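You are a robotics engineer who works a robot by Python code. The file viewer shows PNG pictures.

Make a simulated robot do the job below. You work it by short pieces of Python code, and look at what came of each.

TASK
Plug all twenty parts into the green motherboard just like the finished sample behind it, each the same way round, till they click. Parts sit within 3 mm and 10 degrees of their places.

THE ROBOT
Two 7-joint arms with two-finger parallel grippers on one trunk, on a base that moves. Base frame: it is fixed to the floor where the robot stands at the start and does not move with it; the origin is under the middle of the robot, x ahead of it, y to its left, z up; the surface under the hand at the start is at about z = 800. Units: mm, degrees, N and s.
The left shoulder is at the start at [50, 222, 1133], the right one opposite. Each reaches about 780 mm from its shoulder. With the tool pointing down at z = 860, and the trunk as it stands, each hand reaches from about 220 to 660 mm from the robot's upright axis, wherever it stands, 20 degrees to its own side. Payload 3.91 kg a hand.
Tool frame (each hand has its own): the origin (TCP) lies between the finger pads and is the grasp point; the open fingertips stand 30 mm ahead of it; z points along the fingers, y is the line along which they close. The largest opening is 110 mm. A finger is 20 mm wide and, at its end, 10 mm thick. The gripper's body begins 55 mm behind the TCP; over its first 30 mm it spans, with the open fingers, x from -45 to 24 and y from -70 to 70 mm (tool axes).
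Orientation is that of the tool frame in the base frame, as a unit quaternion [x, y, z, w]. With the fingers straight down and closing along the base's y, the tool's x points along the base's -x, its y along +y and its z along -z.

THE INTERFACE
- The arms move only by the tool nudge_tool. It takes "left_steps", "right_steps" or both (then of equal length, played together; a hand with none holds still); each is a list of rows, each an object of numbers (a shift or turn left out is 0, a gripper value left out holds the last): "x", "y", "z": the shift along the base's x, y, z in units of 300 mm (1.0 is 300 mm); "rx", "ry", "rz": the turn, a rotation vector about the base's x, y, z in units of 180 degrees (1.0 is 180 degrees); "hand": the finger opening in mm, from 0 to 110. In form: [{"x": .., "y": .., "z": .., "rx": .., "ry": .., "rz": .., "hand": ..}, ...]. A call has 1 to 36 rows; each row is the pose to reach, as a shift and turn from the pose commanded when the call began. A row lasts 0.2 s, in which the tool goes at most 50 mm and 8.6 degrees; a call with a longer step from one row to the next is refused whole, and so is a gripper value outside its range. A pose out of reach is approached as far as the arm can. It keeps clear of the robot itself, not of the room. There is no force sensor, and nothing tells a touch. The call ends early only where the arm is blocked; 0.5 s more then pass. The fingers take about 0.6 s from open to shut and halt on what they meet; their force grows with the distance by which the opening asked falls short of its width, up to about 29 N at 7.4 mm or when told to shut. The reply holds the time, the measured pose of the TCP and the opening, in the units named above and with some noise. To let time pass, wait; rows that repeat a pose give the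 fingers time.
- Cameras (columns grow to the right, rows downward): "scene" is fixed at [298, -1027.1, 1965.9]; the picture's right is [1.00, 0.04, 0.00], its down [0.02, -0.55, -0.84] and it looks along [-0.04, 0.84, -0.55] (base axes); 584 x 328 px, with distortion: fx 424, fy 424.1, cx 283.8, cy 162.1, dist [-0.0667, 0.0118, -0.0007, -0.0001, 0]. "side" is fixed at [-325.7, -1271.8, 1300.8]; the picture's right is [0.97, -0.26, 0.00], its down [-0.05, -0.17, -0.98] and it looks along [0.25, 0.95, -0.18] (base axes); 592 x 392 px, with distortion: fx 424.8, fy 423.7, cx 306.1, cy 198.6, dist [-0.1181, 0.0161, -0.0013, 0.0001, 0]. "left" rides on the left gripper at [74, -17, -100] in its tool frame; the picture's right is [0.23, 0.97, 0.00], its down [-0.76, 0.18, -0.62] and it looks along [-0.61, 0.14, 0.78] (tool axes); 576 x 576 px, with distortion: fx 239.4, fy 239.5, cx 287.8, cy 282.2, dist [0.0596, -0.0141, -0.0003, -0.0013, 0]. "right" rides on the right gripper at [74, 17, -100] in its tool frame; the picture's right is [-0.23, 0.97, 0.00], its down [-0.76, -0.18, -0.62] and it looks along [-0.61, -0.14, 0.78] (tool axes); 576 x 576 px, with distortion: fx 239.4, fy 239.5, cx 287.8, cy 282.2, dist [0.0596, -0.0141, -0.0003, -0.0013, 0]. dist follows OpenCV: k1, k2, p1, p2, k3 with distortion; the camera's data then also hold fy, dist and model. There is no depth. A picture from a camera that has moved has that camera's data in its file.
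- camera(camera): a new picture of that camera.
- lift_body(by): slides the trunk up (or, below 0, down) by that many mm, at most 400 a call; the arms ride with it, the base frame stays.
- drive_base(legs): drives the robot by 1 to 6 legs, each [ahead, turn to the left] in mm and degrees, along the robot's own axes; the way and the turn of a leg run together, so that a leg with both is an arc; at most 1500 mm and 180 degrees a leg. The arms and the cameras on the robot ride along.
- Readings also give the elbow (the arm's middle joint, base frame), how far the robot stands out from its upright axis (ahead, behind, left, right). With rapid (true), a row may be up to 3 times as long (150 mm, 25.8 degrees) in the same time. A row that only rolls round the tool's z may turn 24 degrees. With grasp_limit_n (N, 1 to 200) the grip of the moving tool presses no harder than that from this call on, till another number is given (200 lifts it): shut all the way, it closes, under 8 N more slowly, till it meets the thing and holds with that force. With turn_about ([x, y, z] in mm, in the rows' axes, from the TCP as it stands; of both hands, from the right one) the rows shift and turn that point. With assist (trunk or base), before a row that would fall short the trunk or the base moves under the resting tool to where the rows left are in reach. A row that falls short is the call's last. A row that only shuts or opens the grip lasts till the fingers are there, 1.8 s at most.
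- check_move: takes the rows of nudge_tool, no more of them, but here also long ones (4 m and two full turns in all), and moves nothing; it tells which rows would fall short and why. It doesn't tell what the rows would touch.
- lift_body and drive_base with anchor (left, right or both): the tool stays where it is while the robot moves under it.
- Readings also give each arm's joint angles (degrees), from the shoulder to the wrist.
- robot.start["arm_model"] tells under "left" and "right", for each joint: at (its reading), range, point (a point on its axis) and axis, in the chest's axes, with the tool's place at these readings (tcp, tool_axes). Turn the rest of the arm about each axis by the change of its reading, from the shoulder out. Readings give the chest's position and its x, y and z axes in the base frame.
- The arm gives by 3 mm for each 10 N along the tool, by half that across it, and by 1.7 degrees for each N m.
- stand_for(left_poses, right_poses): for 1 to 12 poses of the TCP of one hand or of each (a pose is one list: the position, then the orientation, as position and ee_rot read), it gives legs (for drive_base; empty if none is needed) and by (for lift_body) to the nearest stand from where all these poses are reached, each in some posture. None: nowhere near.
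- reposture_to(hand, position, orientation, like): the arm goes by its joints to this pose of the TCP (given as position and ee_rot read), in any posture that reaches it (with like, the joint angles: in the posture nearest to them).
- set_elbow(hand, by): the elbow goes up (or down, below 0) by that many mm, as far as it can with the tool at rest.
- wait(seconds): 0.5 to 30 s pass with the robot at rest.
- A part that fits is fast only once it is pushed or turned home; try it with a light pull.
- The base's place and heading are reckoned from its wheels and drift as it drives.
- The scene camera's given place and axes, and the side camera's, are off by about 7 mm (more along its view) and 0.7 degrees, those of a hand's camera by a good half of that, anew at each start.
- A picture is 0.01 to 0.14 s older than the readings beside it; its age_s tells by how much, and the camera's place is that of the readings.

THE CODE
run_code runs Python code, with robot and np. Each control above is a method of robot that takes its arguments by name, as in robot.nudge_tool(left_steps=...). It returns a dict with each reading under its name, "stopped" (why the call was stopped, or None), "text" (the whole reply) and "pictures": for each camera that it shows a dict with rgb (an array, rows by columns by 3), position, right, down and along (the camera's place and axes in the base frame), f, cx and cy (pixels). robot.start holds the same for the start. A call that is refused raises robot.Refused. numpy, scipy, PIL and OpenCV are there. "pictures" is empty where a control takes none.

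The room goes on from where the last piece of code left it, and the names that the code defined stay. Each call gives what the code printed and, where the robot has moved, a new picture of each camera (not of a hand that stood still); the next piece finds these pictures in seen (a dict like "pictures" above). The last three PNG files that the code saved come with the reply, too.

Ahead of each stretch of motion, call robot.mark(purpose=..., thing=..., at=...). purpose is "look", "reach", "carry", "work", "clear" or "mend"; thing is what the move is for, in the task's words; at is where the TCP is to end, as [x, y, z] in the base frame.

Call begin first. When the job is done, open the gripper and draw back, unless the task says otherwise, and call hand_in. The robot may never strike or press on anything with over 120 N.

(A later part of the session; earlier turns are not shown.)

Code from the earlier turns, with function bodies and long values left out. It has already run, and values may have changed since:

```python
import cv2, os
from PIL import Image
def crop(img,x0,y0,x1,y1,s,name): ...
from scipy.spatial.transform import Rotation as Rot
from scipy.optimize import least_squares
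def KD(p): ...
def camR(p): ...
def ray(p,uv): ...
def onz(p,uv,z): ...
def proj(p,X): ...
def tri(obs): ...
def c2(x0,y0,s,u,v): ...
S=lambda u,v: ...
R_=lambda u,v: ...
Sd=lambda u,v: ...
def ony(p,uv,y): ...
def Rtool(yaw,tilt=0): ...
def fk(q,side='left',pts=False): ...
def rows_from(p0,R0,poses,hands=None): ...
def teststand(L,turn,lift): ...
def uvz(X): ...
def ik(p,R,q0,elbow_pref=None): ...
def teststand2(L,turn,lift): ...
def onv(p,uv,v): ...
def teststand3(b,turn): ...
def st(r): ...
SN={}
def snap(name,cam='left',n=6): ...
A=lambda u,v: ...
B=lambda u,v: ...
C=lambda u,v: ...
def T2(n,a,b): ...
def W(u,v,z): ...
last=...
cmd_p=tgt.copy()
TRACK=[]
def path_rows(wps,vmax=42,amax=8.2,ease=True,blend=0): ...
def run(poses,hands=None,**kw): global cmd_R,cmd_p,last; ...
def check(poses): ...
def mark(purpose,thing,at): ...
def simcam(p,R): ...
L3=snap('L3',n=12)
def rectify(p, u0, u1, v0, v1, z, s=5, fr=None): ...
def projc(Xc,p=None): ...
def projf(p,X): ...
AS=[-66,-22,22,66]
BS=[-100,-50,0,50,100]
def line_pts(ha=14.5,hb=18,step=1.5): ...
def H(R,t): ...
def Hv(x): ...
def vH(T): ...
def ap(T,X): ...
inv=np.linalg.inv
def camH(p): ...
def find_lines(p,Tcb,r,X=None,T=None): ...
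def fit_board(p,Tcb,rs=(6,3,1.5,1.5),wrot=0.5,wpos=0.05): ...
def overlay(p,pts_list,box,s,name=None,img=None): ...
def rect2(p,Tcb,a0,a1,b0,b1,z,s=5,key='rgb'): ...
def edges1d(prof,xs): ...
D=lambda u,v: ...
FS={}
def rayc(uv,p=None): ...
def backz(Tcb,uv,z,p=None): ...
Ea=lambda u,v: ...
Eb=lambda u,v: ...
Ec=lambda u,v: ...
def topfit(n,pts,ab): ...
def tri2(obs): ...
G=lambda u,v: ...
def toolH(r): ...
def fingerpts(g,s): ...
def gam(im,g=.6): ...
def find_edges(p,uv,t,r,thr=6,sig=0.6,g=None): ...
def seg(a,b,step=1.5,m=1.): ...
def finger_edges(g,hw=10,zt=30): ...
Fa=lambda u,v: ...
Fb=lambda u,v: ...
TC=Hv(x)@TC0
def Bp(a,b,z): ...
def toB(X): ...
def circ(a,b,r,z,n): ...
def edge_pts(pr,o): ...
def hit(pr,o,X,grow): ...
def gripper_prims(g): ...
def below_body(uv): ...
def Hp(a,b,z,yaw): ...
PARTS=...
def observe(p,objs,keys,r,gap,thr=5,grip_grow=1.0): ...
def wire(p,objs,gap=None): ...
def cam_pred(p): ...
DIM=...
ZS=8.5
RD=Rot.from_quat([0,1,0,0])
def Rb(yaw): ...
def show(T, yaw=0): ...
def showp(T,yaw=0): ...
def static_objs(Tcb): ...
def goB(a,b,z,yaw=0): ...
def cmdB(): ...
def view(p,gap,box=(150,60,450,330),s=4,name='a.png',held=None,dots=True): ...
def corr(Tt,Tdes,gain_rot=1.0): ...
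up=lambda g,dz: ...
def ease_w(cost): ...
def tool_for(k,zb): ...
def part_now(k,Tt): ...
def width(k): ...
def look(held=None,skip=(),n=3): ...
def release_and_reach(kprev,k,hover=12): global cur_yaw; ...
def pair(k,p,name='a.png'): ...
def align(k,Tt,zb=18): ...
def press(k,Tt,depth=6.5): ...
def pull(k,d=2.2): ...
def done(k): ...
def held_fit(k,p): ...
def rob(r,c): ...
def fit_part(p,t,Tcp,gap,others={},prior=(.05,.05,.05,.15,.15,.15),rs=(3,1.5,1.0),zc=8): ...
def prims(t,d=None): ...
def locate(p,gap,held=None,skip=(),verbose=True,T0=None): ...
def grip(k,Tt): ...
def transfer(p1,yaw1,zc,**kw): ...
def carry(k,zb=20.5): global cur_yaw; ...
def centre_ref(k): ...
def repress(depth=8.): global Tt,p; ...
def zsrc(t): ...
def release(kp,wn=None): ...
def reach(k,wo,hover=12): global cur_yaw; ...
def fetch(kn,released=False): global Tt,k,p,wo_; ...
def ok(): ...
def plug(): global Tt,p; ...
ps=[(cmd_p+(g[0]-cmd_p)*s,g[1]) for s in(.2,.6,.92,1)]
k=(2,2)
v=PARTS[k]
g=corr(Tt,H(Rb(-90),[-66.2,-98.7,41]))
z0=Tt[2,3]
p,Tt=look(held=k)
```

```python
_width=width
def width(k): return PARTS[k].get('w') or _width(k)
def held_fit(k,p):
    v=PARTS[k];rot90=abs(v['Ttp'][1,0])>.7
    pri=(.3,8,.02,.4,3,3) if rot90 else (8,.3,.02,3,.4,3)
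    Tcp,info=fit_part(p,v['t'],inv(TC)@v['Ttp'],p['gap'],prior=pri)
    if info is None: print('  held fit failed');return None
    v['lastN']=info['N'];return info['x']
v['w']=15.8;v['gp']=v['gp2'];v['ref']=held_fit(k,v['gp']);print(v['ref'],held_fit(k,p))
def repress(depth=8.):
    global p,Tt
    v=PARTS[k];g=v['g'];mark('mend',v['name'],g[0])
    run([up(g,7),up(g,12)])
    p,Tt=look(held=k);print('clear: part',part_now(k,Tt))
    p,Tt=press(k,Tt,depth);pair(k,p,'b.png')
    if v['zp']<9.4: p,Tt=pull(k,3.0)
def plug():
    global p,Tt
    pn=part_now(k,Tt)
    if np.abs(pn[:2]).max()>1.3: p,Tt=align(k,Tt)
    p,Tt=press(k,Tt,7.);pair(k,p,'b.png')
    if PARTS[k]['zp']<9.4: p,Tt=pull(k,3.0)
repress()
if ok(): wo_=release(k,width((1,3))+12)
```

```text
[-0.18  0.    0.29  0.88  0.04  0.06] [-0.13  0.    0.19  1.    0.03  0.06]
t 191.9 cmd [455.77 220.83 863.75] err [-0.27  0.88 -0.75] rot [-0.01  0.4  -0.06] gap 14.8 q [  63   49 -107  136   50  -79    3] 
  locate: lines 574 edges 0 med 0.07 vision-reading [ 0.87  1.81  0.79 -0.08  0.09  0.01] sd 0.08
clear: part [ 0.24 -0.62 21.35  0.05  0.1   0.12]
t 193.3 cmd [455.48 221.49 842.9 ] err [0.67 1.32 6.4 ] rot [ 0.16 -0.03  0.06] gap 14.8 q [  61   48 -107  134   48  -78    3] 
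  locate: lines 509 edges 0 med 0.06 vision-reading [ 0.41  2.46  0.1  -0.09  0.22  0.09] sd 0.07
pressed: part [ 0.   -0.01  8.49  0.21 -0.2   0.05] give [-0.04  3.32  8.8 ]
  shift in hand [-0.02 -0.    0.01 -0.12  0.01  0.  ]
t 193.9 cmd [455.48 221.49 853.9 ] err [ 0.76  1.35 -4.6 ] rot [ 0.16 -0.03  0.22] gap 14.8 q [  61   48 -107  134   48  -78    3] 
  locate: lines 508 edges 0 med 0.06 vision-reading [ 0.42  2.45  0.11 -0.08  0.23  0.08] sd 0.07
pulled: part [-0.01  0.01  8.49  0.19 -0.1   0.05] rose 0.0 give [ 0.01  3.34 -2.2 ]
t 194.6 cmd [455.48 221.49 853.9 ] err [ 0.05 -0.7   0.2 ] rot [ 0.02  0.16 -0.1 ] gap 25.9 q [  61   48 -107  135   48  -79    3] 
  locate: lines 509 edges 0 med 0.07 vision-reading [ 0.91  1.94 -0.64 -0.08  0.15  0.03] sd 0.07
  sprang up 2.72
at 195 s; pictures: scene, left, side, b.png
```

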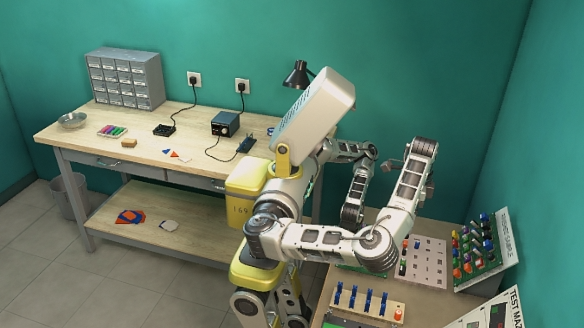

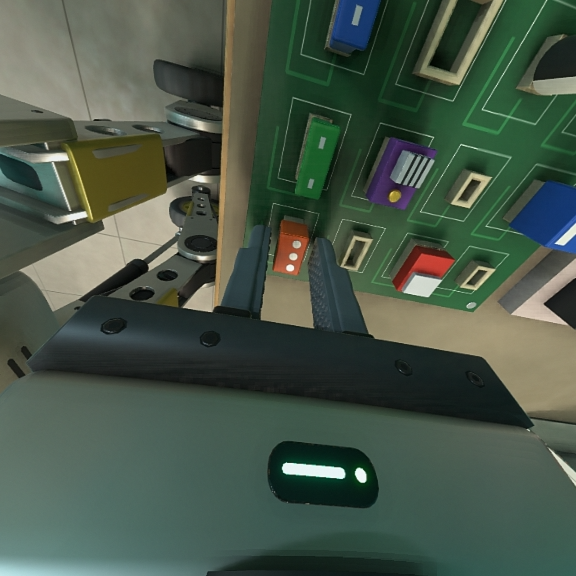

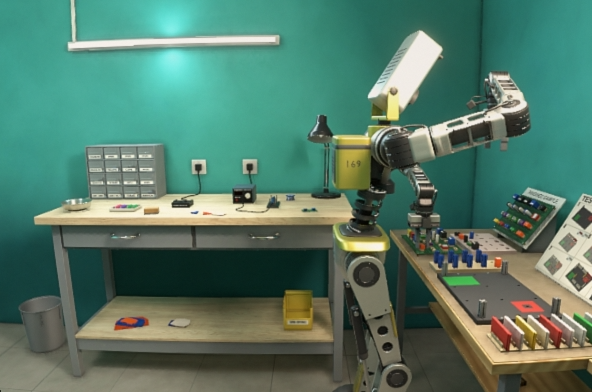

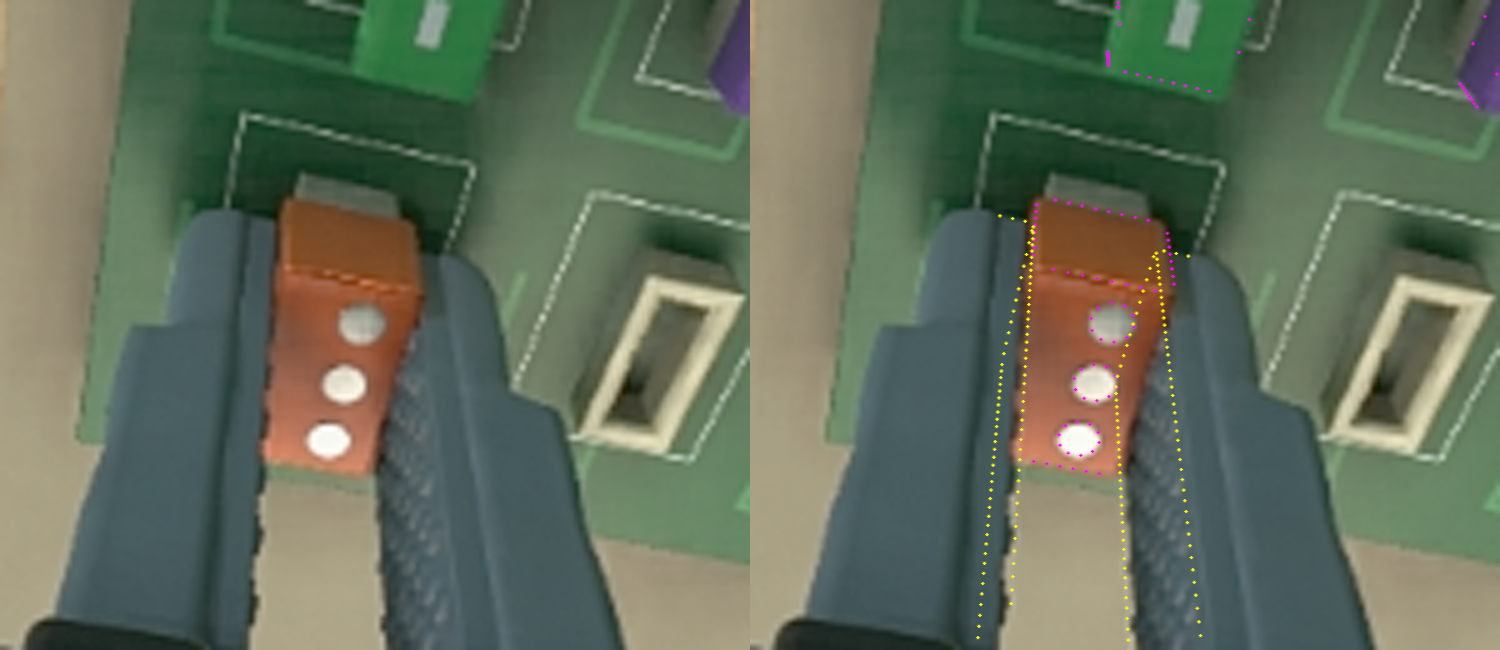

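```python
def retest(kn,Tt_,slide=False):
    """hand at yaw -90, open; grip a seated part across and pull lightly"""
    global k,p,Tt
    k=kn;v=PARTS[k];v['w']=2*DIM[v['t']]['ha'];x=v['x']
    tgt=np.array([x[0]-.2,x[1],43.5])-[0,2.4,.6]
    mark('reach',v['name'],Bp(x[0],x[1],41))
    if slide:
        C=cmdB()[:3,3];s=ease_w(np.linalg.norm(tgt-C)/35);ps=[goB(*(C+(tgt-C)*t),-90) for t in s]
    else: ps=transfer(tgt,-90,70,lift=(.35,.85,1.))
    assert 'every row' in check(ps)
    run(ps,hands=[v['w']+11]*len(ps))
    p,Tt=look();print(show(Tt,-90));assert abs(Tt[0,3]-x[0])<3
    g=corr(Tt,H(Rb(-90),[x[0]-.2,x[1],41]))
    run([g,g],hands=[None,0])
    p,Tt=look();print(show(Tt,-90),p['gap']);z0=Tt[2,3]
    v['Ttp']=inv(Tt)@Hp(*x);v['where']='hand';v['zp']=ZS;v['g']=g;v['gp']=p;v['ref']=held_fit(k,p)
    mark('work',v['name'],g[0]+[0,0,3])
    run([up(g,3)])
    p,Tt=look(held=k);v['rose']=Tt[2,3]-z0;v['zf']=ZS+v['rose'];print('rose',v['rose'])
retest((3,0),None)
if ok(): wo_=release(k)
```

```text
t 196.3 cmd [499.99 271.38 853.6 ] err [ 0.65  1.05 -0.4 ] rot [ 0.25  0.05 -0.  ] gap 31.0 q [  65   58 -106  129   55  -72  -12] 
  locate: lines 568 edges 79 med 0.08 vision-reading [ 1.76  2.04  0.6  -0.03  0.11  0.04] sd 0.04
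[-21.88 -49.67  42.6    0.12   0.12   0.06]
t 196.9 cmd [499.66 271.05 852.  ] err [ 0.08  0.43 -1.7 ] rot [-0.01  0.11 -0.11] gap 18.9 q [  65   58 -106  129   55  -71  -12] 
  locate: lines 596 edges 74 med 0.07 vision-reading [ 0.34  2.35  0.1  -0.13  0.16 -0.  ] sd 0.04
[-22.31 -50.31  41.34  -0.28   0.06   0.05] 18.9
t 197.4 cmd [499.66 271.05 855.  ] err [ 0.25  0.99 -0.9 ] rot [-0.1   0.04 -0.11] gap 18.9 q [  65   58 -106  129   55  -71  -12] 
  locate: lines 597 edges 6 med 0.07 vision-reading [ 0.4   1.72  0.28 -0.12  0.14  0.02] sd 0.04
rose 3.202508047796371
at 197 s; pictures: scene, left, side
```

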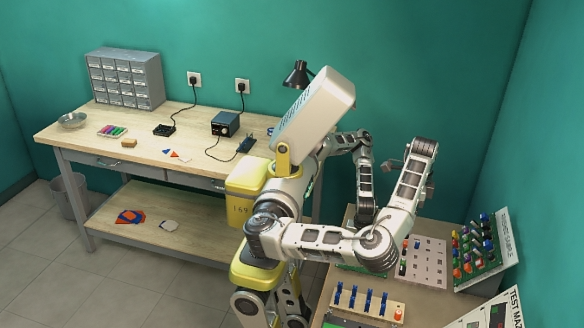

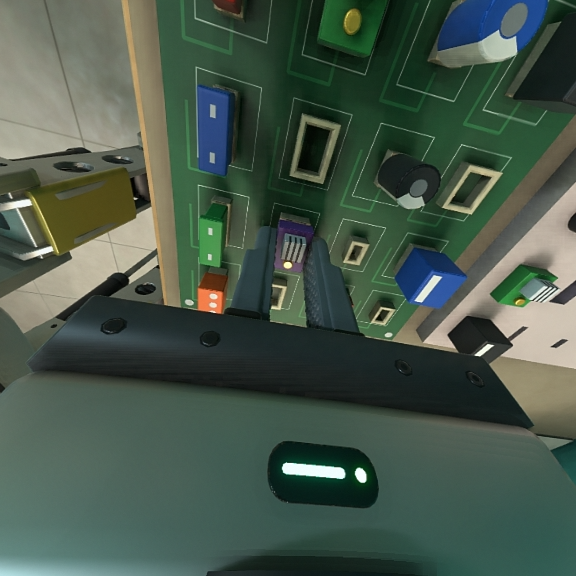

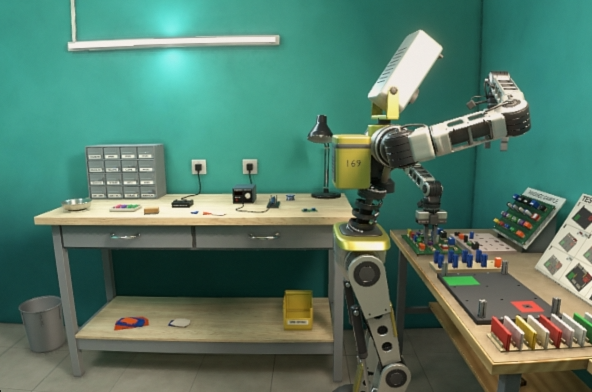

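```python
print(PARTS[k]['ref'],held_fit(k,p));pair(k,p)
for i in range(1,len(TRACK)):
    a,b=TRACK[i-1],TRACK[i]
    if np.allclose(a['cmd_p'],b['cmd_p']) and b['r']['left_finger_gap']>a['r']['left_finger_gap']+3:
        Rc=Rot.from_euler('z',-14,degrees=True)
        d=fk(b['r']['left_joint angles'])[0]-fk(a['r']['left_joint angles'])[0]
        print(b['r']['clock'],(zsrc(b)-zsrc(a))[[0,2,4]],'fk',d,'read',uvz(np.array(b['r']['left_position'])-a['r']['left_position'])[0])
for kk,v in PARTS.items():
    if 'spring' in v: print(v['name'],v['spring'])
```

```text
[-0.08  0.01  0.04  0.25  0.    0.01] [-0.1  -0.    0.22  0.69  0.01  0.01]
21.0 [3.1  2.71 0.5 ] fk [2.18 1.54 2.21] read [2.28 3.58 3.1 ]
31.1 [3.4  2.86 0.5 ] fk [ 0.28 -0.7   2.36] read [ 1.78 -1.3   3.4 ]
42.3 [2.4  2.28 0.4 ] fk [ 2.55 -0.87  1.88] read [ 3.08 -0.34  2.4 ]
53.2 [2.3  2.55 0.5 ] fk [0.09 0.57 2.05] read [2.15 0.87 2.3 ]
67.8 [2.6  3.28 0.4 ] fk [ 0.63 -0.04  2.88] read [ 1.9  -0.54  2.6 ]
84.0 [1.7  0.87 0.5 ] fk [ 0.13 -1.14  0.37] read [ 0.02 -2.47  1.7 ]
103.7 [1.5  1.72 0.5 ] fk [-0.33 -0.38  1.22] read [-0.27 -0.17  1.5 ]
117.9 [2.8 2.7 0.5] fk [0.68 0.97 2.2 ] read [-0.35  0.94  2.8 ]
129.1 [-1.5  -0.14  0.4 ] fk [ 1.3  -0.54 -0.54] read [-0.26 -0.58 -1.5 ]
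139.6 [1.2 2.1 0.5] fk [ 0.5  -0.33  1.6 ] read [ 0.66 -0.96  1.2 ]
153.5 [ 1.7   0.72 -1.2 ] fk [-0.38 -0.3   1.92] read [-1.31 -0.54  1.7 ]
167.6 [3.7  3.08 0.5 ] fk [ 1.99 -0.24  2.58] read [ 2.41 -0.51  3.7 ]
177.4 [1.7  1.78 0.5 ] fk [-0.63  1.21  1.28] read [-0.38  1.45  1.7 ]
188.6 [4.   3.28 0.5 ] fk [ 0.69 -1.24  2.78] read [ 1.1  -0.65  4.  ]
194.6 [4.8 2.4 0.1] fk [ 0.52 -1.5   2.3 ] read [-0.71 -2.04  4.8 ]
red fuse 3.2809535131027587
purple module 2.097834566686018
green fuse 3.4115897035683105
black capacitor 2.181719819268096
blue fuse 2.31533146867352
orange terminal block 2.721604585177417
at 197 s; pictures: a.png
```

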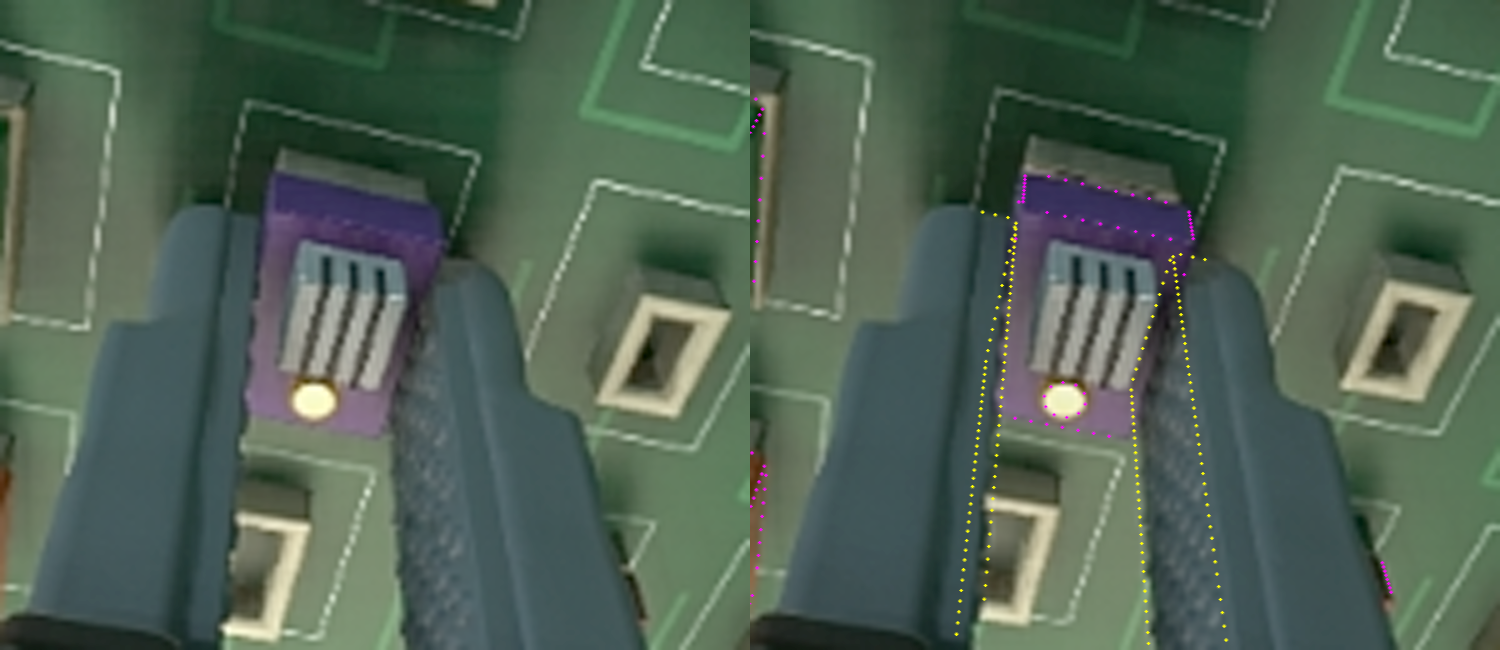

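```python
repress()
print(show(Tt,-90),held_fit(k,p)-PARTS[k]['ref'])
```

```text
t 198.2 cmd [499.66 271.05 864.  ] err [-0.01  0.4   1.8 ] rot [-0.04 -0.05  0.05] gap 18.9 q [  66   59 -105  131   56  -72  -12] 
  locate: lines 635 edges 13 med 0.08 vision-reading [ 1.25  1.74  0.33 -0.04  0.    0.13] sd 0.04
clear: part [ 0.03 -0.03 22.27 -0.05 -0.09  0.01]
t 199.6 cmd [499.68 271.06 842.23] err [-1.46 -0.08  9.17] rot [-0.1  -0.13  0.07] gap 18.9 q [  65   58 -106  128   55  -71  -12] 
  locate: lines 593 edges 74 med 0.07 vision-reading [ 0.74  1.87 -0.28 -0.03  0.06  0.16] sd 0.04
pressed: part [ 0.    0.    8.52  0.02 -0.11  0.  ] give [0.13 2.41 9.82]
  shift in hand [-0.01 -0.    0.01 -0.05  0.    0.  ]
t 200.4 cmd [499.68 271.06 853.23] err [-0.18  0.56  0.17] rot [-0.24  0.06 -0.1 ] gap 18.9 q [  65   58 -106  129   55  -71  -12] 
  locate: lines 587 edges 4 med 0.07 vision-reading [-0.04  1.84  0.77 -0.08  0.13  0.05] sd 0.04
pulled: part [-0.24  0.32 10.38 -0.19 -0.09 -0.  ] rose 1.87 give [-0.1   2.84  0.69]
[-22.6  -49.88  43.22  -0.47  -0.03   0.05] [-0.03 -0.01  0.3   0.6  -0.   -0.01]
at 200 s; pictures: scene, side, b.png
```

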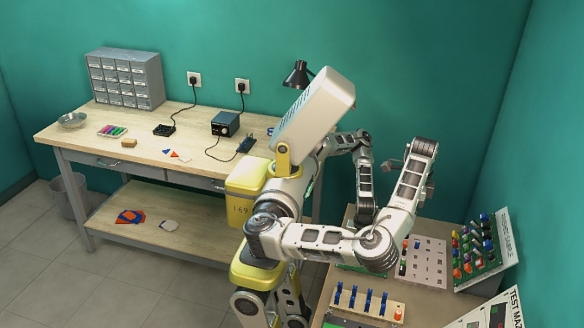

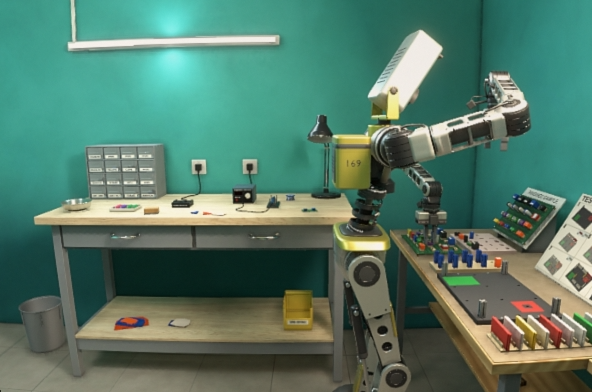

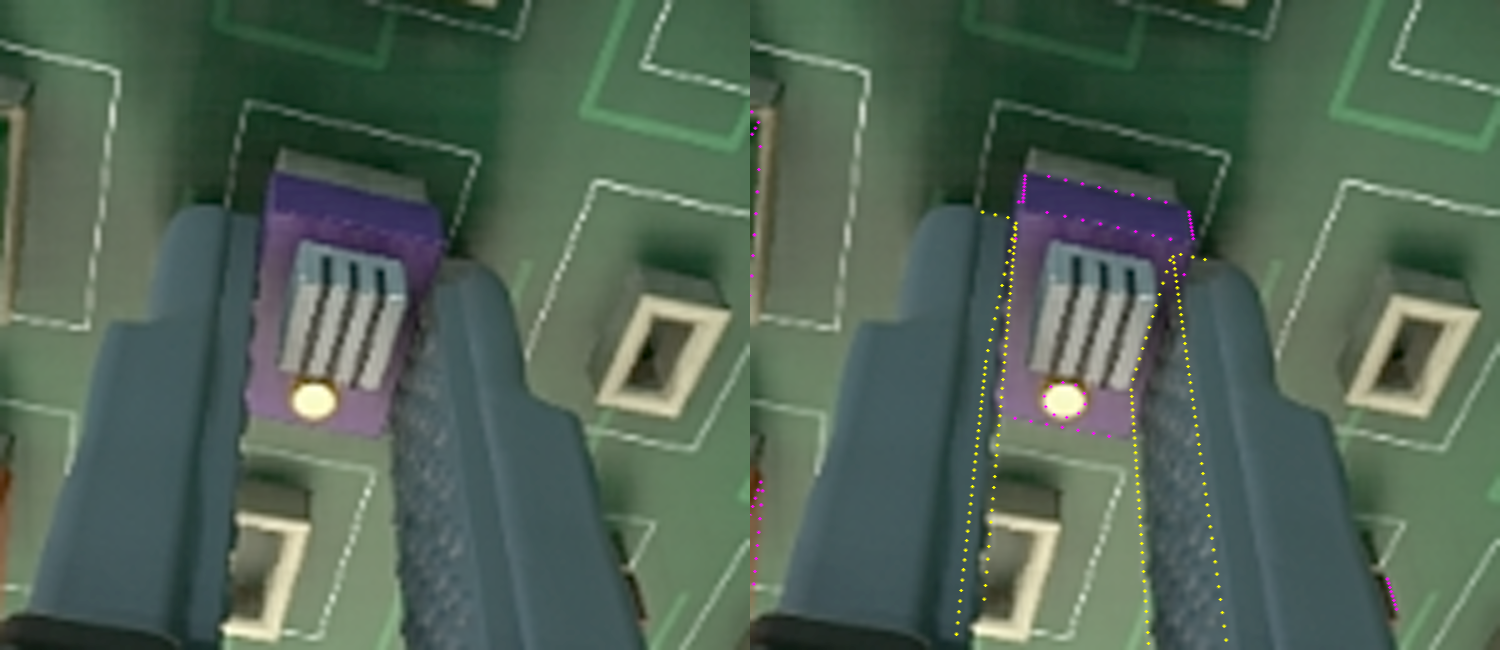

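```python
v=PARTS[k];g=v['g'];mark('mend',v['name'],g[0])
run([up(g,7),up(g,12)])
p,Tt=look(held=k);print('clear: part',part_now(k,Tt),'offset',Tt[:3,3]-cmdB()[:3,3])
g=corr(Tt,tool_for(k,ZS));v['g']=g;mark('work',v['name'],g[0])
def stepto(ds):
    global p,Tt
    run([up(v['g'],d) for d in ds]);p,Tt=look(held=k);pn=part_now(k,Tt)
    print('   >>> cmd',ds[-1],'part',pn[:3],'give',(Tt[:3,3]-cmdB()[:3,3]),'chest',last['chest position'][2]);return pn[2]
stepto([8,5,2,1]);stepto([-2]);v['zp']=stepto([-5,-7,-7])
for ds in([-2,0.6],[1.3],[2.0]):
    z=stepto(ds)
    if z-v['zp']>.5: break
```

```text
t 201.2 cmd [499.68 271.06 862.23] err [ 0.71  1.51 -1.43] rot [-0.17 -0.03  0.07] gap 18.9 q [  66   59 -105  130   56  -72  -12] 
  locate: lines 614 edges 12 med 0.08 vision-reading [ 0.31  1.89 -0.22 -0.07  0.23  0.06] sd 0.04
clear: part [ 0.81  1.11 18.81 -0.01 -0.09  0.02] offset [0.95 3.53 0.11]
t 202.1 cmd [498.91 269.95 852.93] err [0.89 0.51 2.67] rot [-0.23 -0.28  0.08] gap 18.9 q [  65   58 -105  129   55  -72  -12] 
  locate: lines 610 edges 6 med 0.07 vision-reading [ 1.19  2.53 -0.03 -0.06  0.11  0.07] sd 0.04
   >>> cmd 1 part [-0.17 -1.   13.84] give [0.7  2.56 4.45] chest 1224.4
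t 202.8 cmd [498.91 269.95 849.93] err [0.44 1.84 0.87] rot [ 0.   -0.39  0.24] gap 18.9 q [  64   58 -105  129   54  -72  -12] 
  locate: lines 596 edges 73 med 0.08 vision-reading [ 0.53  2.42  0.54 -0.03  0.05  0.07] sd 0.04
   >>> cmd -2 part [-0.   -0.01  8.51] give [0.86 3.45 2.12] chest 1224.0
t 203.6 cmd [498.91 269.95 844.93] err [0.44 1.84 5.87] rot [ 0.   -0.39  0.24] gap 18.9 q [  64   58 -105  129   54  -72  -12] 
  locate: lines 592 edges 74 med 0.07 vision-reading [ 0.5   2.47  0.56 -0.02  0.05  0.06] sd 0.04
   >>> cmd -7 part [-0.   -0.01  8.5 ] give [0.86 3.43 7.11] chest 1224.0
t 204.2 cmd [498.91 269.95 852.53] err [ 0.54  1.86 -1.73] rot [ 0.14 -0.    0.08] gap 18.9 q [  64   58 -105  129   55  -72  -12] 
  locate: lines 597 edges 74 med 0.07 vision-reading [ 1.04  2.03  0.34 -0.08  0.04  0.05] sd 0.04
   >>> cmd 0.6 part [ 0.01 -0.01  8.49] give [ 0.96  3.44 -0.5 ] chest 1222.8
t 204.5 cmd [498.91 269.95 853.23] err [ 0.54  1.86 -2.43] rot [-0.02  0.02  0.08] gap 18.9 q [  64   58 -105  129   55  -72  -12] 
  locate: lines 593 edges 74 med 0.07 vision-reading [ 1.05  2.01  0.35 -0.06  0.04  0.05] sd 0.04
   >>> cmd 1.3 part [-0.   -0.01  8.5 ] give [ 0.94  3.47 -1.19] chest 1223.0
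t 205.1 cmd [498.91 269.95 853.93] err [ 0.83  1.94 -0.03] rot [-0.05 -0.14  0.08] gap 18.9 q [  65   58 -105  129   55  -72  -12] 
  locate: lines 602 edges 5 med 0.07 vision-reading [ 1.38  2.17 -0.13  0.    0.11  0.14] sd 0.04
   >>> cmd 2.0 part [ 0.24 -0.36 11.48] give [1.15 3.1  1.09] chest 1223.3
at 205 s; pictures: scene, side
```

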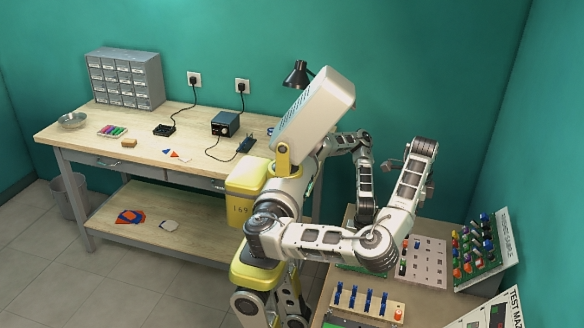

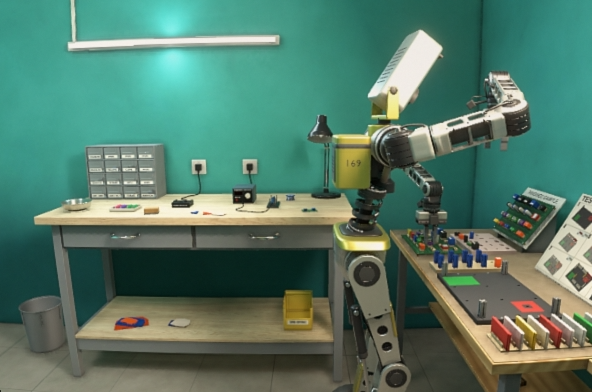

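```python
def clock(p): return p['read']['clock']
REL={(1,2):21.0,(3,2):31.1,(3,4):42.3,(3,3):53.2,(3,1):67.8,(3,0):84.0,(2,4):103.7,(2,3):117.9,(2,2):194.6,(2,1):139.6,(2,0):153.5,(1,0):167.6,(1,1):177.4,(1,4):188.6}
def multi_fit(kk,t0,t1=1e9,maxd=175,verbose=True,prior=.05):
    v=PARTS[kk];i,j=v['dest'];T0=Hp(AS[i],BS[j],ZS,0);t=v['t'];x=np.zeros(6)
    ps=[q for q in SN.values() if 'Tcb' in q and 'gap' in q and t0<=clock(q)<t1 and np.linalg.norm((q['Tcb']@T0)[:3,3])<maxd]
    for r in(2.5,1.2):
        O=[]
        for q in ps:
            objs={k2:(v2['t'],q['Tcb']@Hp(AS[v2['dest'][0]],BS[v2['dest'][1]],ZS,0)) for k2,v2 in PARTS.items() if k2!=kk and REL.get(k2,1e9)<=clock(q)+4}
            objs['me']=(t,q['Tcb']@T0@Hv(x))
            if q['gap']<32: objs['held']=('relay',inv(TC)@H(RD,[0,0,33]))
            if abs(clock(q)-t0)<.05: objs.pop('held',None)
            ob=observe(q,objs,['me'],r,q['gap'],thr=5)
            if 'me' in ob and len(ob['me'][0])>20: O.append((q,)+ob['me'])
        if not O: print(v['name'],'no view');return None
        f=lambda x:np.r_[np.concatenate([rob(((projc(ap(q['Tcb']@T0@Hv(x),X))-m)*n).sum(1)*w,.4) for q,idx,m,n,w,X in O]),x*prior]
        s=least_squares(f,x);x=s.x
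    h=DIM[t]['h'];top=ap(Hv(x),[0,0,h])-[0,0,h]
    if verbose: print(f"{v['name']:22s}{v['dest']} views {len(O):2d} bottom {x[:3]} rot {x[3:]} top {top} med {np.median(np.abs(s.fun)):.2f}")
    return x
for kk,t0 in REL.items(): multi_fit(kk,t0,196.5 if kk==(3,0) else 1e9)
multi_fit((2,2),129.1,190.2);
```

```text
blue relay            (3, 1) views  7 bottom [0.31 0.32 0.12] rot [ 0.77 -0.83 -0.44] top [-0.06 -0.02  0.11] med 0.19
red switch            (2, 0) views  3 bottom [-0.33  0.5   1.68] rot [ 0.33  3.76 -2.46] top [0.25 0.43 1.66] med 0.19
blue capacitor        (2, 3) views 26 bottom [ 0.12 -0.39 -0.08] rot [ 0.17 -0.01 -0.06] top [ 0.11 -0.47 -0.08] med 0.29
yellow fuse           (0, 4) views  8 bottom [-0.19 -0.36  1.06] rot [-0.55  2.22  0.12] top [ 0.63 -0.16  1.04] med 0.16
black relay           (3, 3) views 20 bottom [-0.2  -0.32  0.25] rot [-0.79  0.32 -0.32] top [-0.06  0.03  0.24] med 0.19
purple module         (1, 1) views 13 bottom [-0.34  0.14  0.68] rot [-1.54 -0.52 -0.62] top [-0.42  0.39  0.67] med 0.15
green module          (1, 3) views 22 bottom [-0.18 -0.27  0.32] rot [-1.79 -1.08 -0.38] top [-0.35  0.02  0.31] med 0.21
blue relay            (3, 4) views  4 bottom [ 0.17  0.14 -0.49] rot [-0.62 -1.16  0.19] top [-0.34  0.41 -0.49] med 0.23
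orange terminal block (0, 0) views  1 bottom [-0.29  0.15  0.12] rot [1.39 0.52 0.52] top [-0.13 -0.26  0.11] med 0.16
blue fuse             (0, 2) views 35 bottom [-0.03 -0.15  0.19] rot [ 0.37 -0.55  0.46] top [-0.23 -0.29  0.19] med 0.25
black capacitor       (2, 2) views 17 bottom [0.03 0.48 0.4 ] rot [-0.88 -0.5   6.61] top [-0.24  0.88  0.39] med 0.33
red fuse              (0, 3) views 13 bottom [ 0.02 -0.17  0.14] rot [-1.24  0.44  0.09] top [0.18 0.29 0.13] med 0.21
purple module         (1, 4) views  1 bottom [-0.49  0.23  0.18] rot [0.51 1.81 0.88] top [-0.19  0.15  0.17] med 0.11
green fuse            (0, 1) views 21 bottom [ 0.03 -0.21  0.38] rot [ 1.55 -0.25 -0.88] top [-0.07 -0.79  0.37] med 0.19
orange terminal block (0, 0) views  3 bottom [0.13 0.06 0.04] rot [ 1.1  -0.25  0.97] top [ 0.06 -0.27  0.03] med 0.12
at 205 s; pictures: none, as the robot has not moved
```

```python
def views_of(kk,t0,maxd=200):
    v=PARTS[kk];i,j=v['dest'];out=[]
    for n,q in SN.items():
        if 'Tcb' in q and 'gap' in q and clock(q)>=t0:
            X=ap(q['Tcb'],[AS[i],BS[j],ZS+DIM[v['t']]['h']/2]);uv=projc(X)
            if np.linalg.norm(X)<maxd and 15<uv[0]<560 and uv[1]>15 and not below_body(uv[None]+[0,8])[0]: out.append((n,clock(q),round(np.linalg.norm(X)),uv.round()))
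    return out
def zoom(n,kk,s=9,r=36):
    q=SN[n];v=PARTS[kk];i,j=v['dest'];T=q['Tcb']@Hp(AS[i],BS[j],ZS,0);c=projc(ap(T,[0,0,DIM[v['t']]['h']/2-2])).round().astype(int)
    c=np.clip(c,r,575-r);qq=dict(q);qq['rgb']=gam(q['im'],.8)
    im=overlay(qq,[(wire(q,{0:(v['t'],T)}),(0,255,255))],(c[0]-r,c[1]-r,c[0]+r,c[1]+r),s)
    cv2.putText(im,f'{n} {clock(q)}',(5,20),0,.6,(255,255,255),1);return im
for kk in[(3,2),(3,3)]: print(kk,[(a,b,c) for a,b,c,d in views_of(kk,REL[kk])])
```

```text
(3, 2) [('s26', 81.3, 157), ('s27', 82.8, 145), ('s28', 83.4, 145), ('s55', 150.5, 197), ('s56', 152.0, 187), ('s57', 152.7, 188), ('s58', 153.5, 189), ('s59', 159.8, 166), ('s79', 189.8, 181), ('s80', 190.5, 180), ('s81', 191.1, 182), ('s82', 191.9, 189), ('s83', 193.3, 180), ('s84', 193.9, 180), ('s85', 194.6, 181), ('s86', 196.3, 187), ('s87', 196.9, 186), ('s88', 197.4, 189), ('s89', 198.2, 196), ('s90', 199.6, 187), ('s91', 200.4, 188), ('s92', 201.2, 194), ('s93', 202.1, 190), ('s94', 202.8, 186), ('s95', 203.6, 186), ('s96', 204.2, 186), ('s97', 204.5, 186), ('s98', 205.1, 188)]
(3, 3) [('s31', 97.6, 180), ('s32', 99.1, 170), ('s33', 100.0, 171), ('s34', 100.9, 178), ('s35', 102.3, 170), ('s36', 102.9, 170), ('s39', 115.0, 190), ('s40', 116.5, 181), ('s41', 117.2, 181), ('s49', 137.0, 192), ('s50', 138.4, 185), ('s51', 139.0, 185), ('s52', 139.6, 186), ('s61', 164.4, 166), ('s62', 164.9, 164), ('s63', 166.2, 157), ('s64', 166.8, 157), ('s65', 167.6, 158), ('s68', 174.7, 137), ('s69', 176.2, 125), ('s70', 176.8, 125), ('s71', 177.4, 127), ('s86', 196.3, 148), ('s87', 196.9, 147), ('s88', 197.4, 149), ('s90', 199.6, 147), ('s91', 200.4, 148), ('s93', 202.1, 151), ('s94', 202.8, 147), ('s95', 203.6, 147), ('s96', 204.2, 147), ('s97', 204.5, 147), ('s98', 205.1, 150)]
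at 205 s; pictures: none, as the robot has not moved
```

```python
Image.fromarray(np.vstack([np.hstack([zoom(n,(3,2),6,42) for n in('s27','s56','s85')]),np.hstack([zoom('s59',(3,2),6,42),zoom('s94',(3,2),6,42),zoom('s14',(3,2),6,42) if False else zoom('s11',(3,2),6,42)])])).save('a.png')
Image.fromarray(np.vstack([np.hstack([zoom('s69',(3,3),5,50),zoom('s69',(1,0),5,50),zoom('s69',(2,1),5,50)]),np.hstack([zoom('s63',(3,3),5,50),zoom('s40',(3,3),5,50),zoom('s63',(2,1),5,50)])])).save('b.png')
```

```text
at 205 s; pictures: a.png, b.png
```

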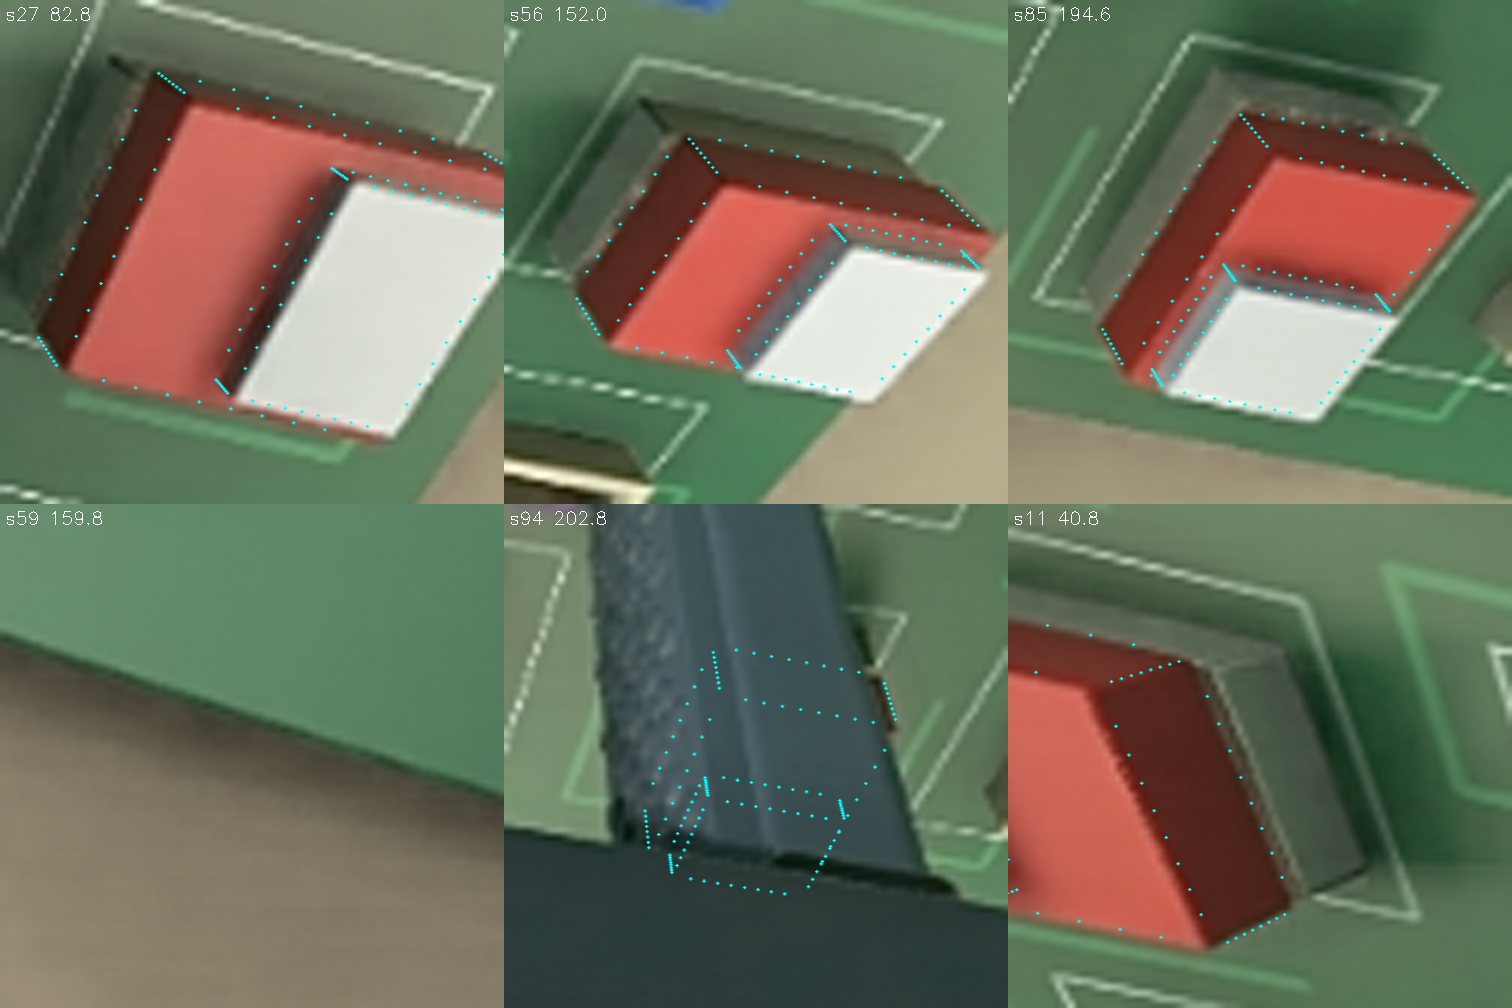

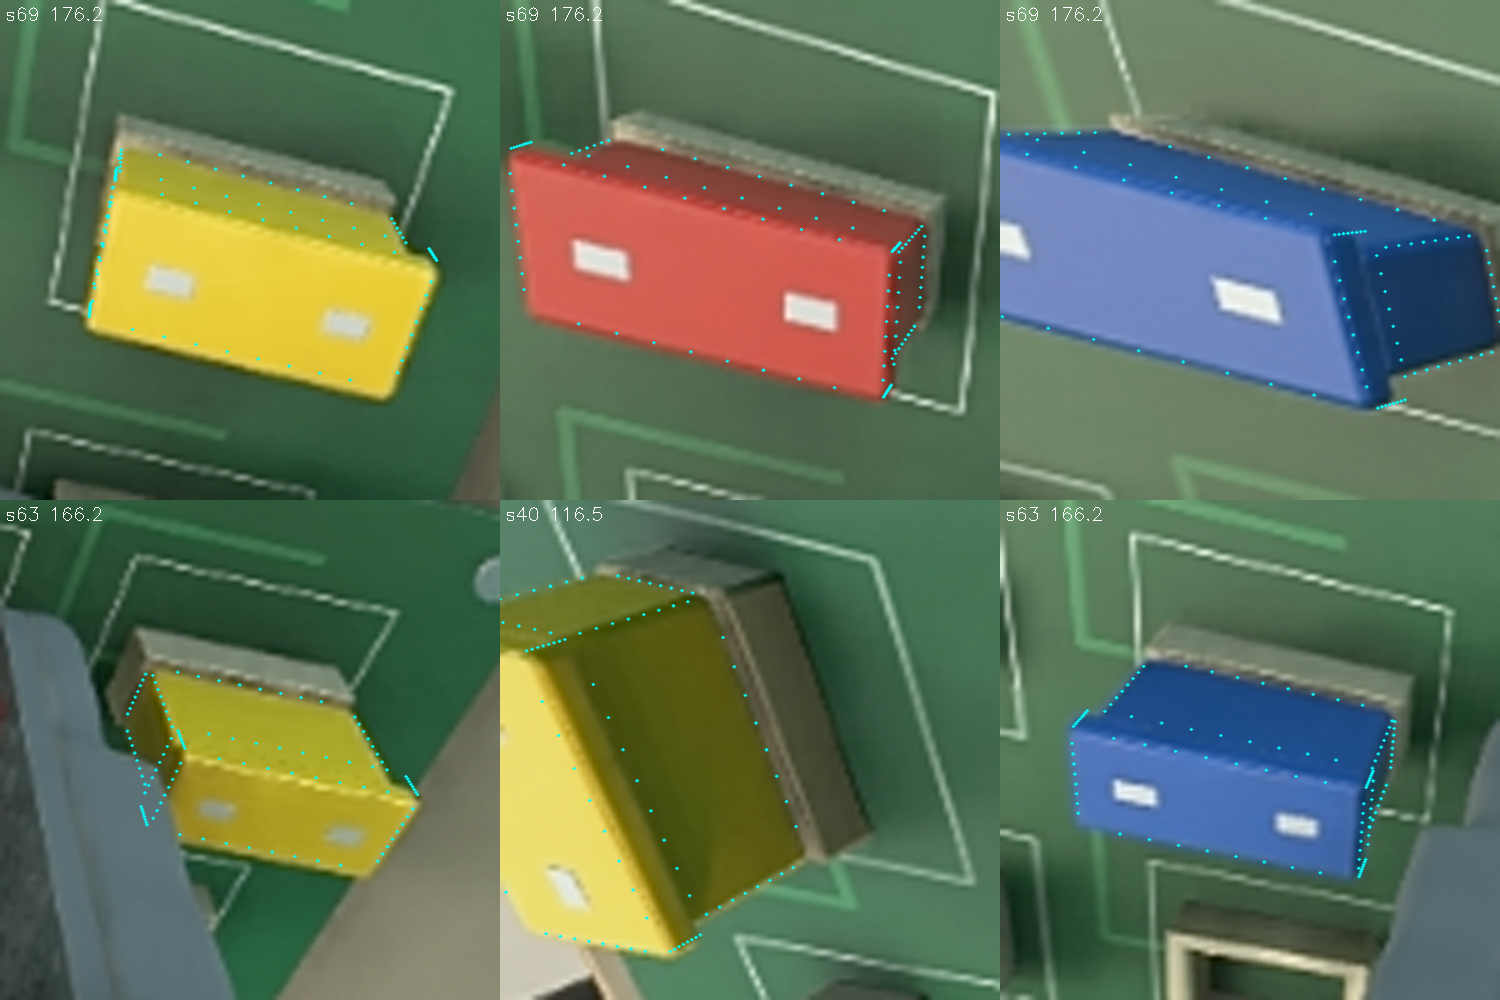

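```python
def blob(q,Tcb,c,ra,rb,chan,s=8):
    """centroid of a light mark on a horizontal face near c (board frame)"""
    im=rect2(q,Tcb,c[0]-ra,c[0]+ra,c[1]-rb,c[1]+rb,c[2],s,'im')
    w=chan(im);bg=np.median(np.r_[w[0],w[-1],w[:,0],w[:,-1]]);w=w-bg;pk=w.max()
    if pk<18: return None
    m=(w>.5*pk).astype(np.uint8);n,lab,stt,cen=cv2.connectedComponentsWithStats(m)
    j=lab[np.unravel_index(w.argmax(),w.shape)];x,y,ww,hh,ar=stt[j]
    if x==0 or y==0 or x+ww==m.shape[1] or y+hh==m.shape[0]: return None
    mm=cv2.dilate((lab==j).astype(np.uint8),np.ones((5,5),np.uint8))*np.clip(w/pk-.25,0,.6)
    yy,xx=np.mgrid[:m.shape[0],:m.shape[1]]
    X=np.array([c[0]-ra+(mm*yy).sum()/mm.sum()/s,c[1]-rb+(mm*xx).sum()/mm.sum()/s,c[2]])
    return projc(ap(Tcb,X)),ar/s/s
def tri_marks(c,qs,ra=3.6,rb=4.6,chan=lambda im:im.min(2),area=(3,16)):
    c=np.array(c,float)
    for it in range(2):
        O=[]
        for q in qs:
            Xc=ap(q['Tcb'],c);uv=projc(Xc)
            if Xc[2]<30 or np.linalg.norm(Xc)>230 or not(12<uv[0]<563 and uv[1]>12) or below_body(uv[None]+[0,4])[0]: continue
            if hit(gripper_prims(q['gap']),TC[:3,3],ap(TC,Xc[None]),1.5)[0]: continue
            r=blob(q,q['Tcb'],c,ra,rb,chan)
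            if r is not None and area[0]<r[1]<area[1]: O.append((q,r[0]))
        if len(O)<2: return None
        s=least_squares(lambda X:np.concatenate([rob(projc(ap(q['Tcb'],X))-uv,.3) for q,uv in O]),c);c=s.x
    return c,len(O),np.sqrt(np.diag(np.linalg.inv(s.jac.T@s.jac)))*.2,np.median(np.abs(s.fun))
QS=lambda t0,t1=1e9:[q for q in SN.values() if 'Tcb' in q and 'gap' in q and t0<=clock(q)<t1]
for kk in[(1,4),(2,1),(1,0),(3,3)]:
    i,j=PARTS[kk]['dest']
    for sg in(-1,1):
        r=tri_marks([AS[i],BS[j]+sg*7.2,30],QS(REL[kk]))
        print(PARTS[kk]['name'],None if r is None else (r[0]-[AS[i],BS[j],0],r[1:]))
print('tray')
for kk,t1 in[((1,4),181),((2,1),133),((1,0),161),((3,3),46)]:
    for sg in(-1,1):
        T0=Hp(*PARTS[kk]['x0']);c=ap(T0,[0,sg*7.2,21.5]);r90=PARTS[kk]['x0'][3]==90
        r=tri_marks(c,QS(0,t1),*( (4.6,3.6) if r90 else (3.6,4.6)))
        print(PARTS[kk]['name'],None if r is None else (ap(inv(T0),r[0])+[0,0,8.5],r[1:]))
print('sample')
for j in range(1,5):
    for sg in(-1,1):
        r=blob(L3,FS['L3'][0],[AS[0],BS[j]+sg*7.2,30],3.6,4.6,lambda im:im.min(2))
        if r: print(j,backz(FS['L3'][0],r[0],30)[0]-[AS[0],BS[j],0])
```

```text
green fuse (array([-0.12, -8.7 , 30.38]), (21, array([0.02, 0.05, 0.09]), np.float64(0.0641700967700119)))
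green fuse (array([-0.08,  7.26, 30.59]), (21, array([0.02, 0.03, 0.07]), np.float64(0.04414446752790598)))
blue fuse (array([ 0.04, -8.34, 30.15]), (35, array([0.01, 0.01, 0.03]), np.float64(0.05115627778436542)))
blue fuse (array([ 0.02,  7.66, 30.13]), (28, array([0.02, 0.02, 0.05]), np.float64(0.026848793857822767)))
red fuse (array([ 0.18, -7.75, 30.59]), (10, array([0.03, 0.02, 0.08]), np.float64(0.06051310270478938)))
red fuse (array([-0.01,  8.28, 30.42]), (5, array([0.08, 0.06, 0.24]), np.float64(0.03043702524756304)))
yellow fuse (array([ 0.72, -7.97, 30.62]), (18, array([0.03, 0.03, 0.04]), np.float64(0.07279314093041969)))
yellow fuse (array([ 0.78,  8.04, 30.67]), (17, array([0.03, 0.04, 0.05]), np.float64(0.047673500599561706)))
tray
green fuse (array([ 0.  , -7.92, 30.15]), (17, array([0.03, 0.04, 0.05]), np.float64(0.11908890313736104)))
green fuse (array([ 0.01,  8.01, 30.13]), (14, array([0.02, 0.04, 0.05]), np.float64(0.04555860750046131)))
blue fuse (array([-0.  , -8.02, 30.1 ]), (13, array([0.03, 0.03, 0.06]), np.float64(0.0714625023080064)))
blue fuse (array([-0.02,  7.96, 30.09]), (13, array([0.03, 0.03, 0.06]), np.float64(0.04794813817830111)))
red fuse (array([-0.05, -8.02, 30.15]), (9, array([0.03, 0.03, 0.07]), np.float64(0.09354878814389543)))
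red fuse (array([-0.03,  7.93, 30.07]), (9, array([0.03, 0.03, 0.08]), np.float64(0.10988268232994093)))
yellow fuse (array([ 0.08, -7.91, 30.2 ]), (4, array([0.12, 0.06, 0.16]), np.float64(0.01992304883014945)))
yellow fuse (array([ 0.07,  8.13, 30.21]), (5, array([0.08, 0.05, 0.13]), np.float64(0.06145877298428616)))
sample
1 [-0.01 -7.99 30.  ]
1 [-0.    8.05 30.  ]
2 [-0.06 -7.91 30.  ]
2 [-0.05  8.08 30.  ]
3 [-0.09 -7.79 30.  ]
3 [-0.1   8.19 30.  ]
4 [-0.08 -7.69 30.  ]
4 [-0.09  8.3  30.  ]
at 205 s; pictures: none, as the robot has not moved
```

```python
MARKS=dict(relay=[((-5.9,0,25.4),4.3,11.8,(70,150))],mod=[((0,-8,12.1),4.6,4.2,(12,36))],term=[((2.1,s*8,17.4),3.7,3.7,(11,28)) for s in(-1,0,1)],fuse=[((0,s*8,21.7),3.6,4.6,(3,16)) for s in(-1,1)],sw=[((0,-6.3,13.8),10.6,9.6,(200,330))])
CH=dict(mod=lambda im:im[...,0]+im[...,1]-2*im[...,2])
def stay_check(kk,t1=1e9):
    v=PARTS[kk];i,j=v['dest'];t=v['t']
    if t not in MARKS: return
    before=[q for q in QS(REL[kk]-2.0,REL[kk]-.05)][-2:]
    for c,ra,rb,ar in MARKS[t]:
        c0=np.array(c)+[AS[i],BS[j],ZS];ch=CH.get(t,lambda im:im.min(2))
        r=tri_marks(c0,QS(REL[kk],t1),ra,rb,ch,ar)
        if r is None: print(v['name'],v['dest'],'no later views');continue
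        out=[]
        for q in before:
            b=blob(q,q['Tcb'],r[0],ra,rb,ch)
            out.append(None if b is None else (clock(q),(backz(q['Tcb'],b[0],r[0][2])[0]-r[0])[:2].round(2).tolist()))
        print(v['name'],v['dest'],'later',r[0]-c0,'n',r[1],'sd',r[2].max().round(2),'med',r[3].round(2),'| held minus later',out)
for n in('i3','i4'): SN[n]['gap']=25.1
for kk in REL: stay_check(kk,196.5 if kk==(3,0) else 1e9)
```

```text
blue relay (3, 1) later [-0.06  0.2   0.4 ] n 34 sd 0.03 med 0.07 | held minus later [(19.9, [-0.35, 0.37]), (20.4, [-0.29, 0.54])]
red switch (2, 0) later [ 0.08  0.19 -0.28] n 16 sd 0.06 med 0.09 | held minus later [None, None]
yellow fuse (0, 4) later [0.72 0.03 0.42] n 18 sd 0.04 med 0.07 | held minus later [(51.9, [0.04, 0.14]), (52.6, [0.05, 0.01])]
yellow fuse (0, 4) later [0.78 0.04 0.47] n 17 sd 0.05 med 0.05 | held minus later [(51.9, [0.07, 0.18]), (52.6, [0.07, 0.11])]
black relay (3, 3) later [-0.07  0.19 -0.16] n 10 sd 0.11 med 0.09 | held minus later [(66.5, [-0.54, -0.42]), (67.1, [-0.51, -0.46])]
purple module (1, 1) later [-0.24  0.05 -0.05] n 28 sd 0.05 med 0.09 | held minus later [(82.8, [0.31, 0.11]), (83.4, [0.32, 0.11])]
green module (1, 3) later [-0.36 -0.06  0.04] n 32 sd 0.07 med 0.17 | held minus later [(102.3, [0.28, 0.18]), (102.9, [0.28, 0.19])]
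blue relay (3, 4) later [ 0.01 -0.63  0.9 ] n 4 sd 1.03 med 0.02 | held minus later [(116.5, [0.08, 7.37]), (117.2, [-0.02, 0.65])]
orange terminal block (0, 0) later [-0.07 -0.38 -0.1 ] n 2 sd 0.43 med 0.02 | held minus later [(193.3, [0.03, -0.11]), (193.9, [0.06, -0.09])]
orange terminal block (0, 0) later [-0.09 -0.22  0.13] n 6 sd 0.26 med 0.03 | held minus later [(193.3, [0.03, -0.11]), (193.9, [0.05, -0.1])]
orange terminal block (0, 0) later [-0.1  -0.07  0.23] n 13 sd 0.23 med 0.03 | held minus later [(193.3, [-0.22, -0.46]), (193.9, [-0.23, -0.42])]
blue fuse (0, 2) later [ 0.04 -0.34 -0.05] n 35 sd 0.03 med 0.05 | held minus later [(138.4, [-0.17, -0.01]), (139.0, [-0.04, -0.03])]
blue fuse (0, 2) later [ 0.02 -0.34 -0.07] n 28 sd 0.05 med 0.03 | held minus later [(138.4, [-0.19, -0.19]), (139.0, [-0.07, -0.19])]
red fuse (0, 3) later [0.18 0.25 0.39] n 10 sd 0.08 med 0.06 | held minus later [(166.2, [-0.54, -0.21]), (166.8, [-0.37, -0.09])]
red fuse (0, 3) later [-0.01  0.28  0.22] n 5 sd 0.24 med 0.03 | held minus later [(166.2, [-0.35, -0.59]), (166.8, [-0.21, -0.43])]
purple module (1, 4) no later views
green fuse (0, 1) later [-0.12 -0.7   0.18] n 21 sd 0.09 med 0.06 | held minus later [(187.3, [-0.13, 0.09]), (187.9, [0.04, -0.09])]
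green fuse (0, 1) later [-0.08 -0.74  0.39] n 21 sd 0.07 med 0.04 | held minus later [(187.3, [-0.16, 0.24]), (187.9, [-0.02, 0.09])]
at 205 s; pictures: none, as the robot has not moved
```

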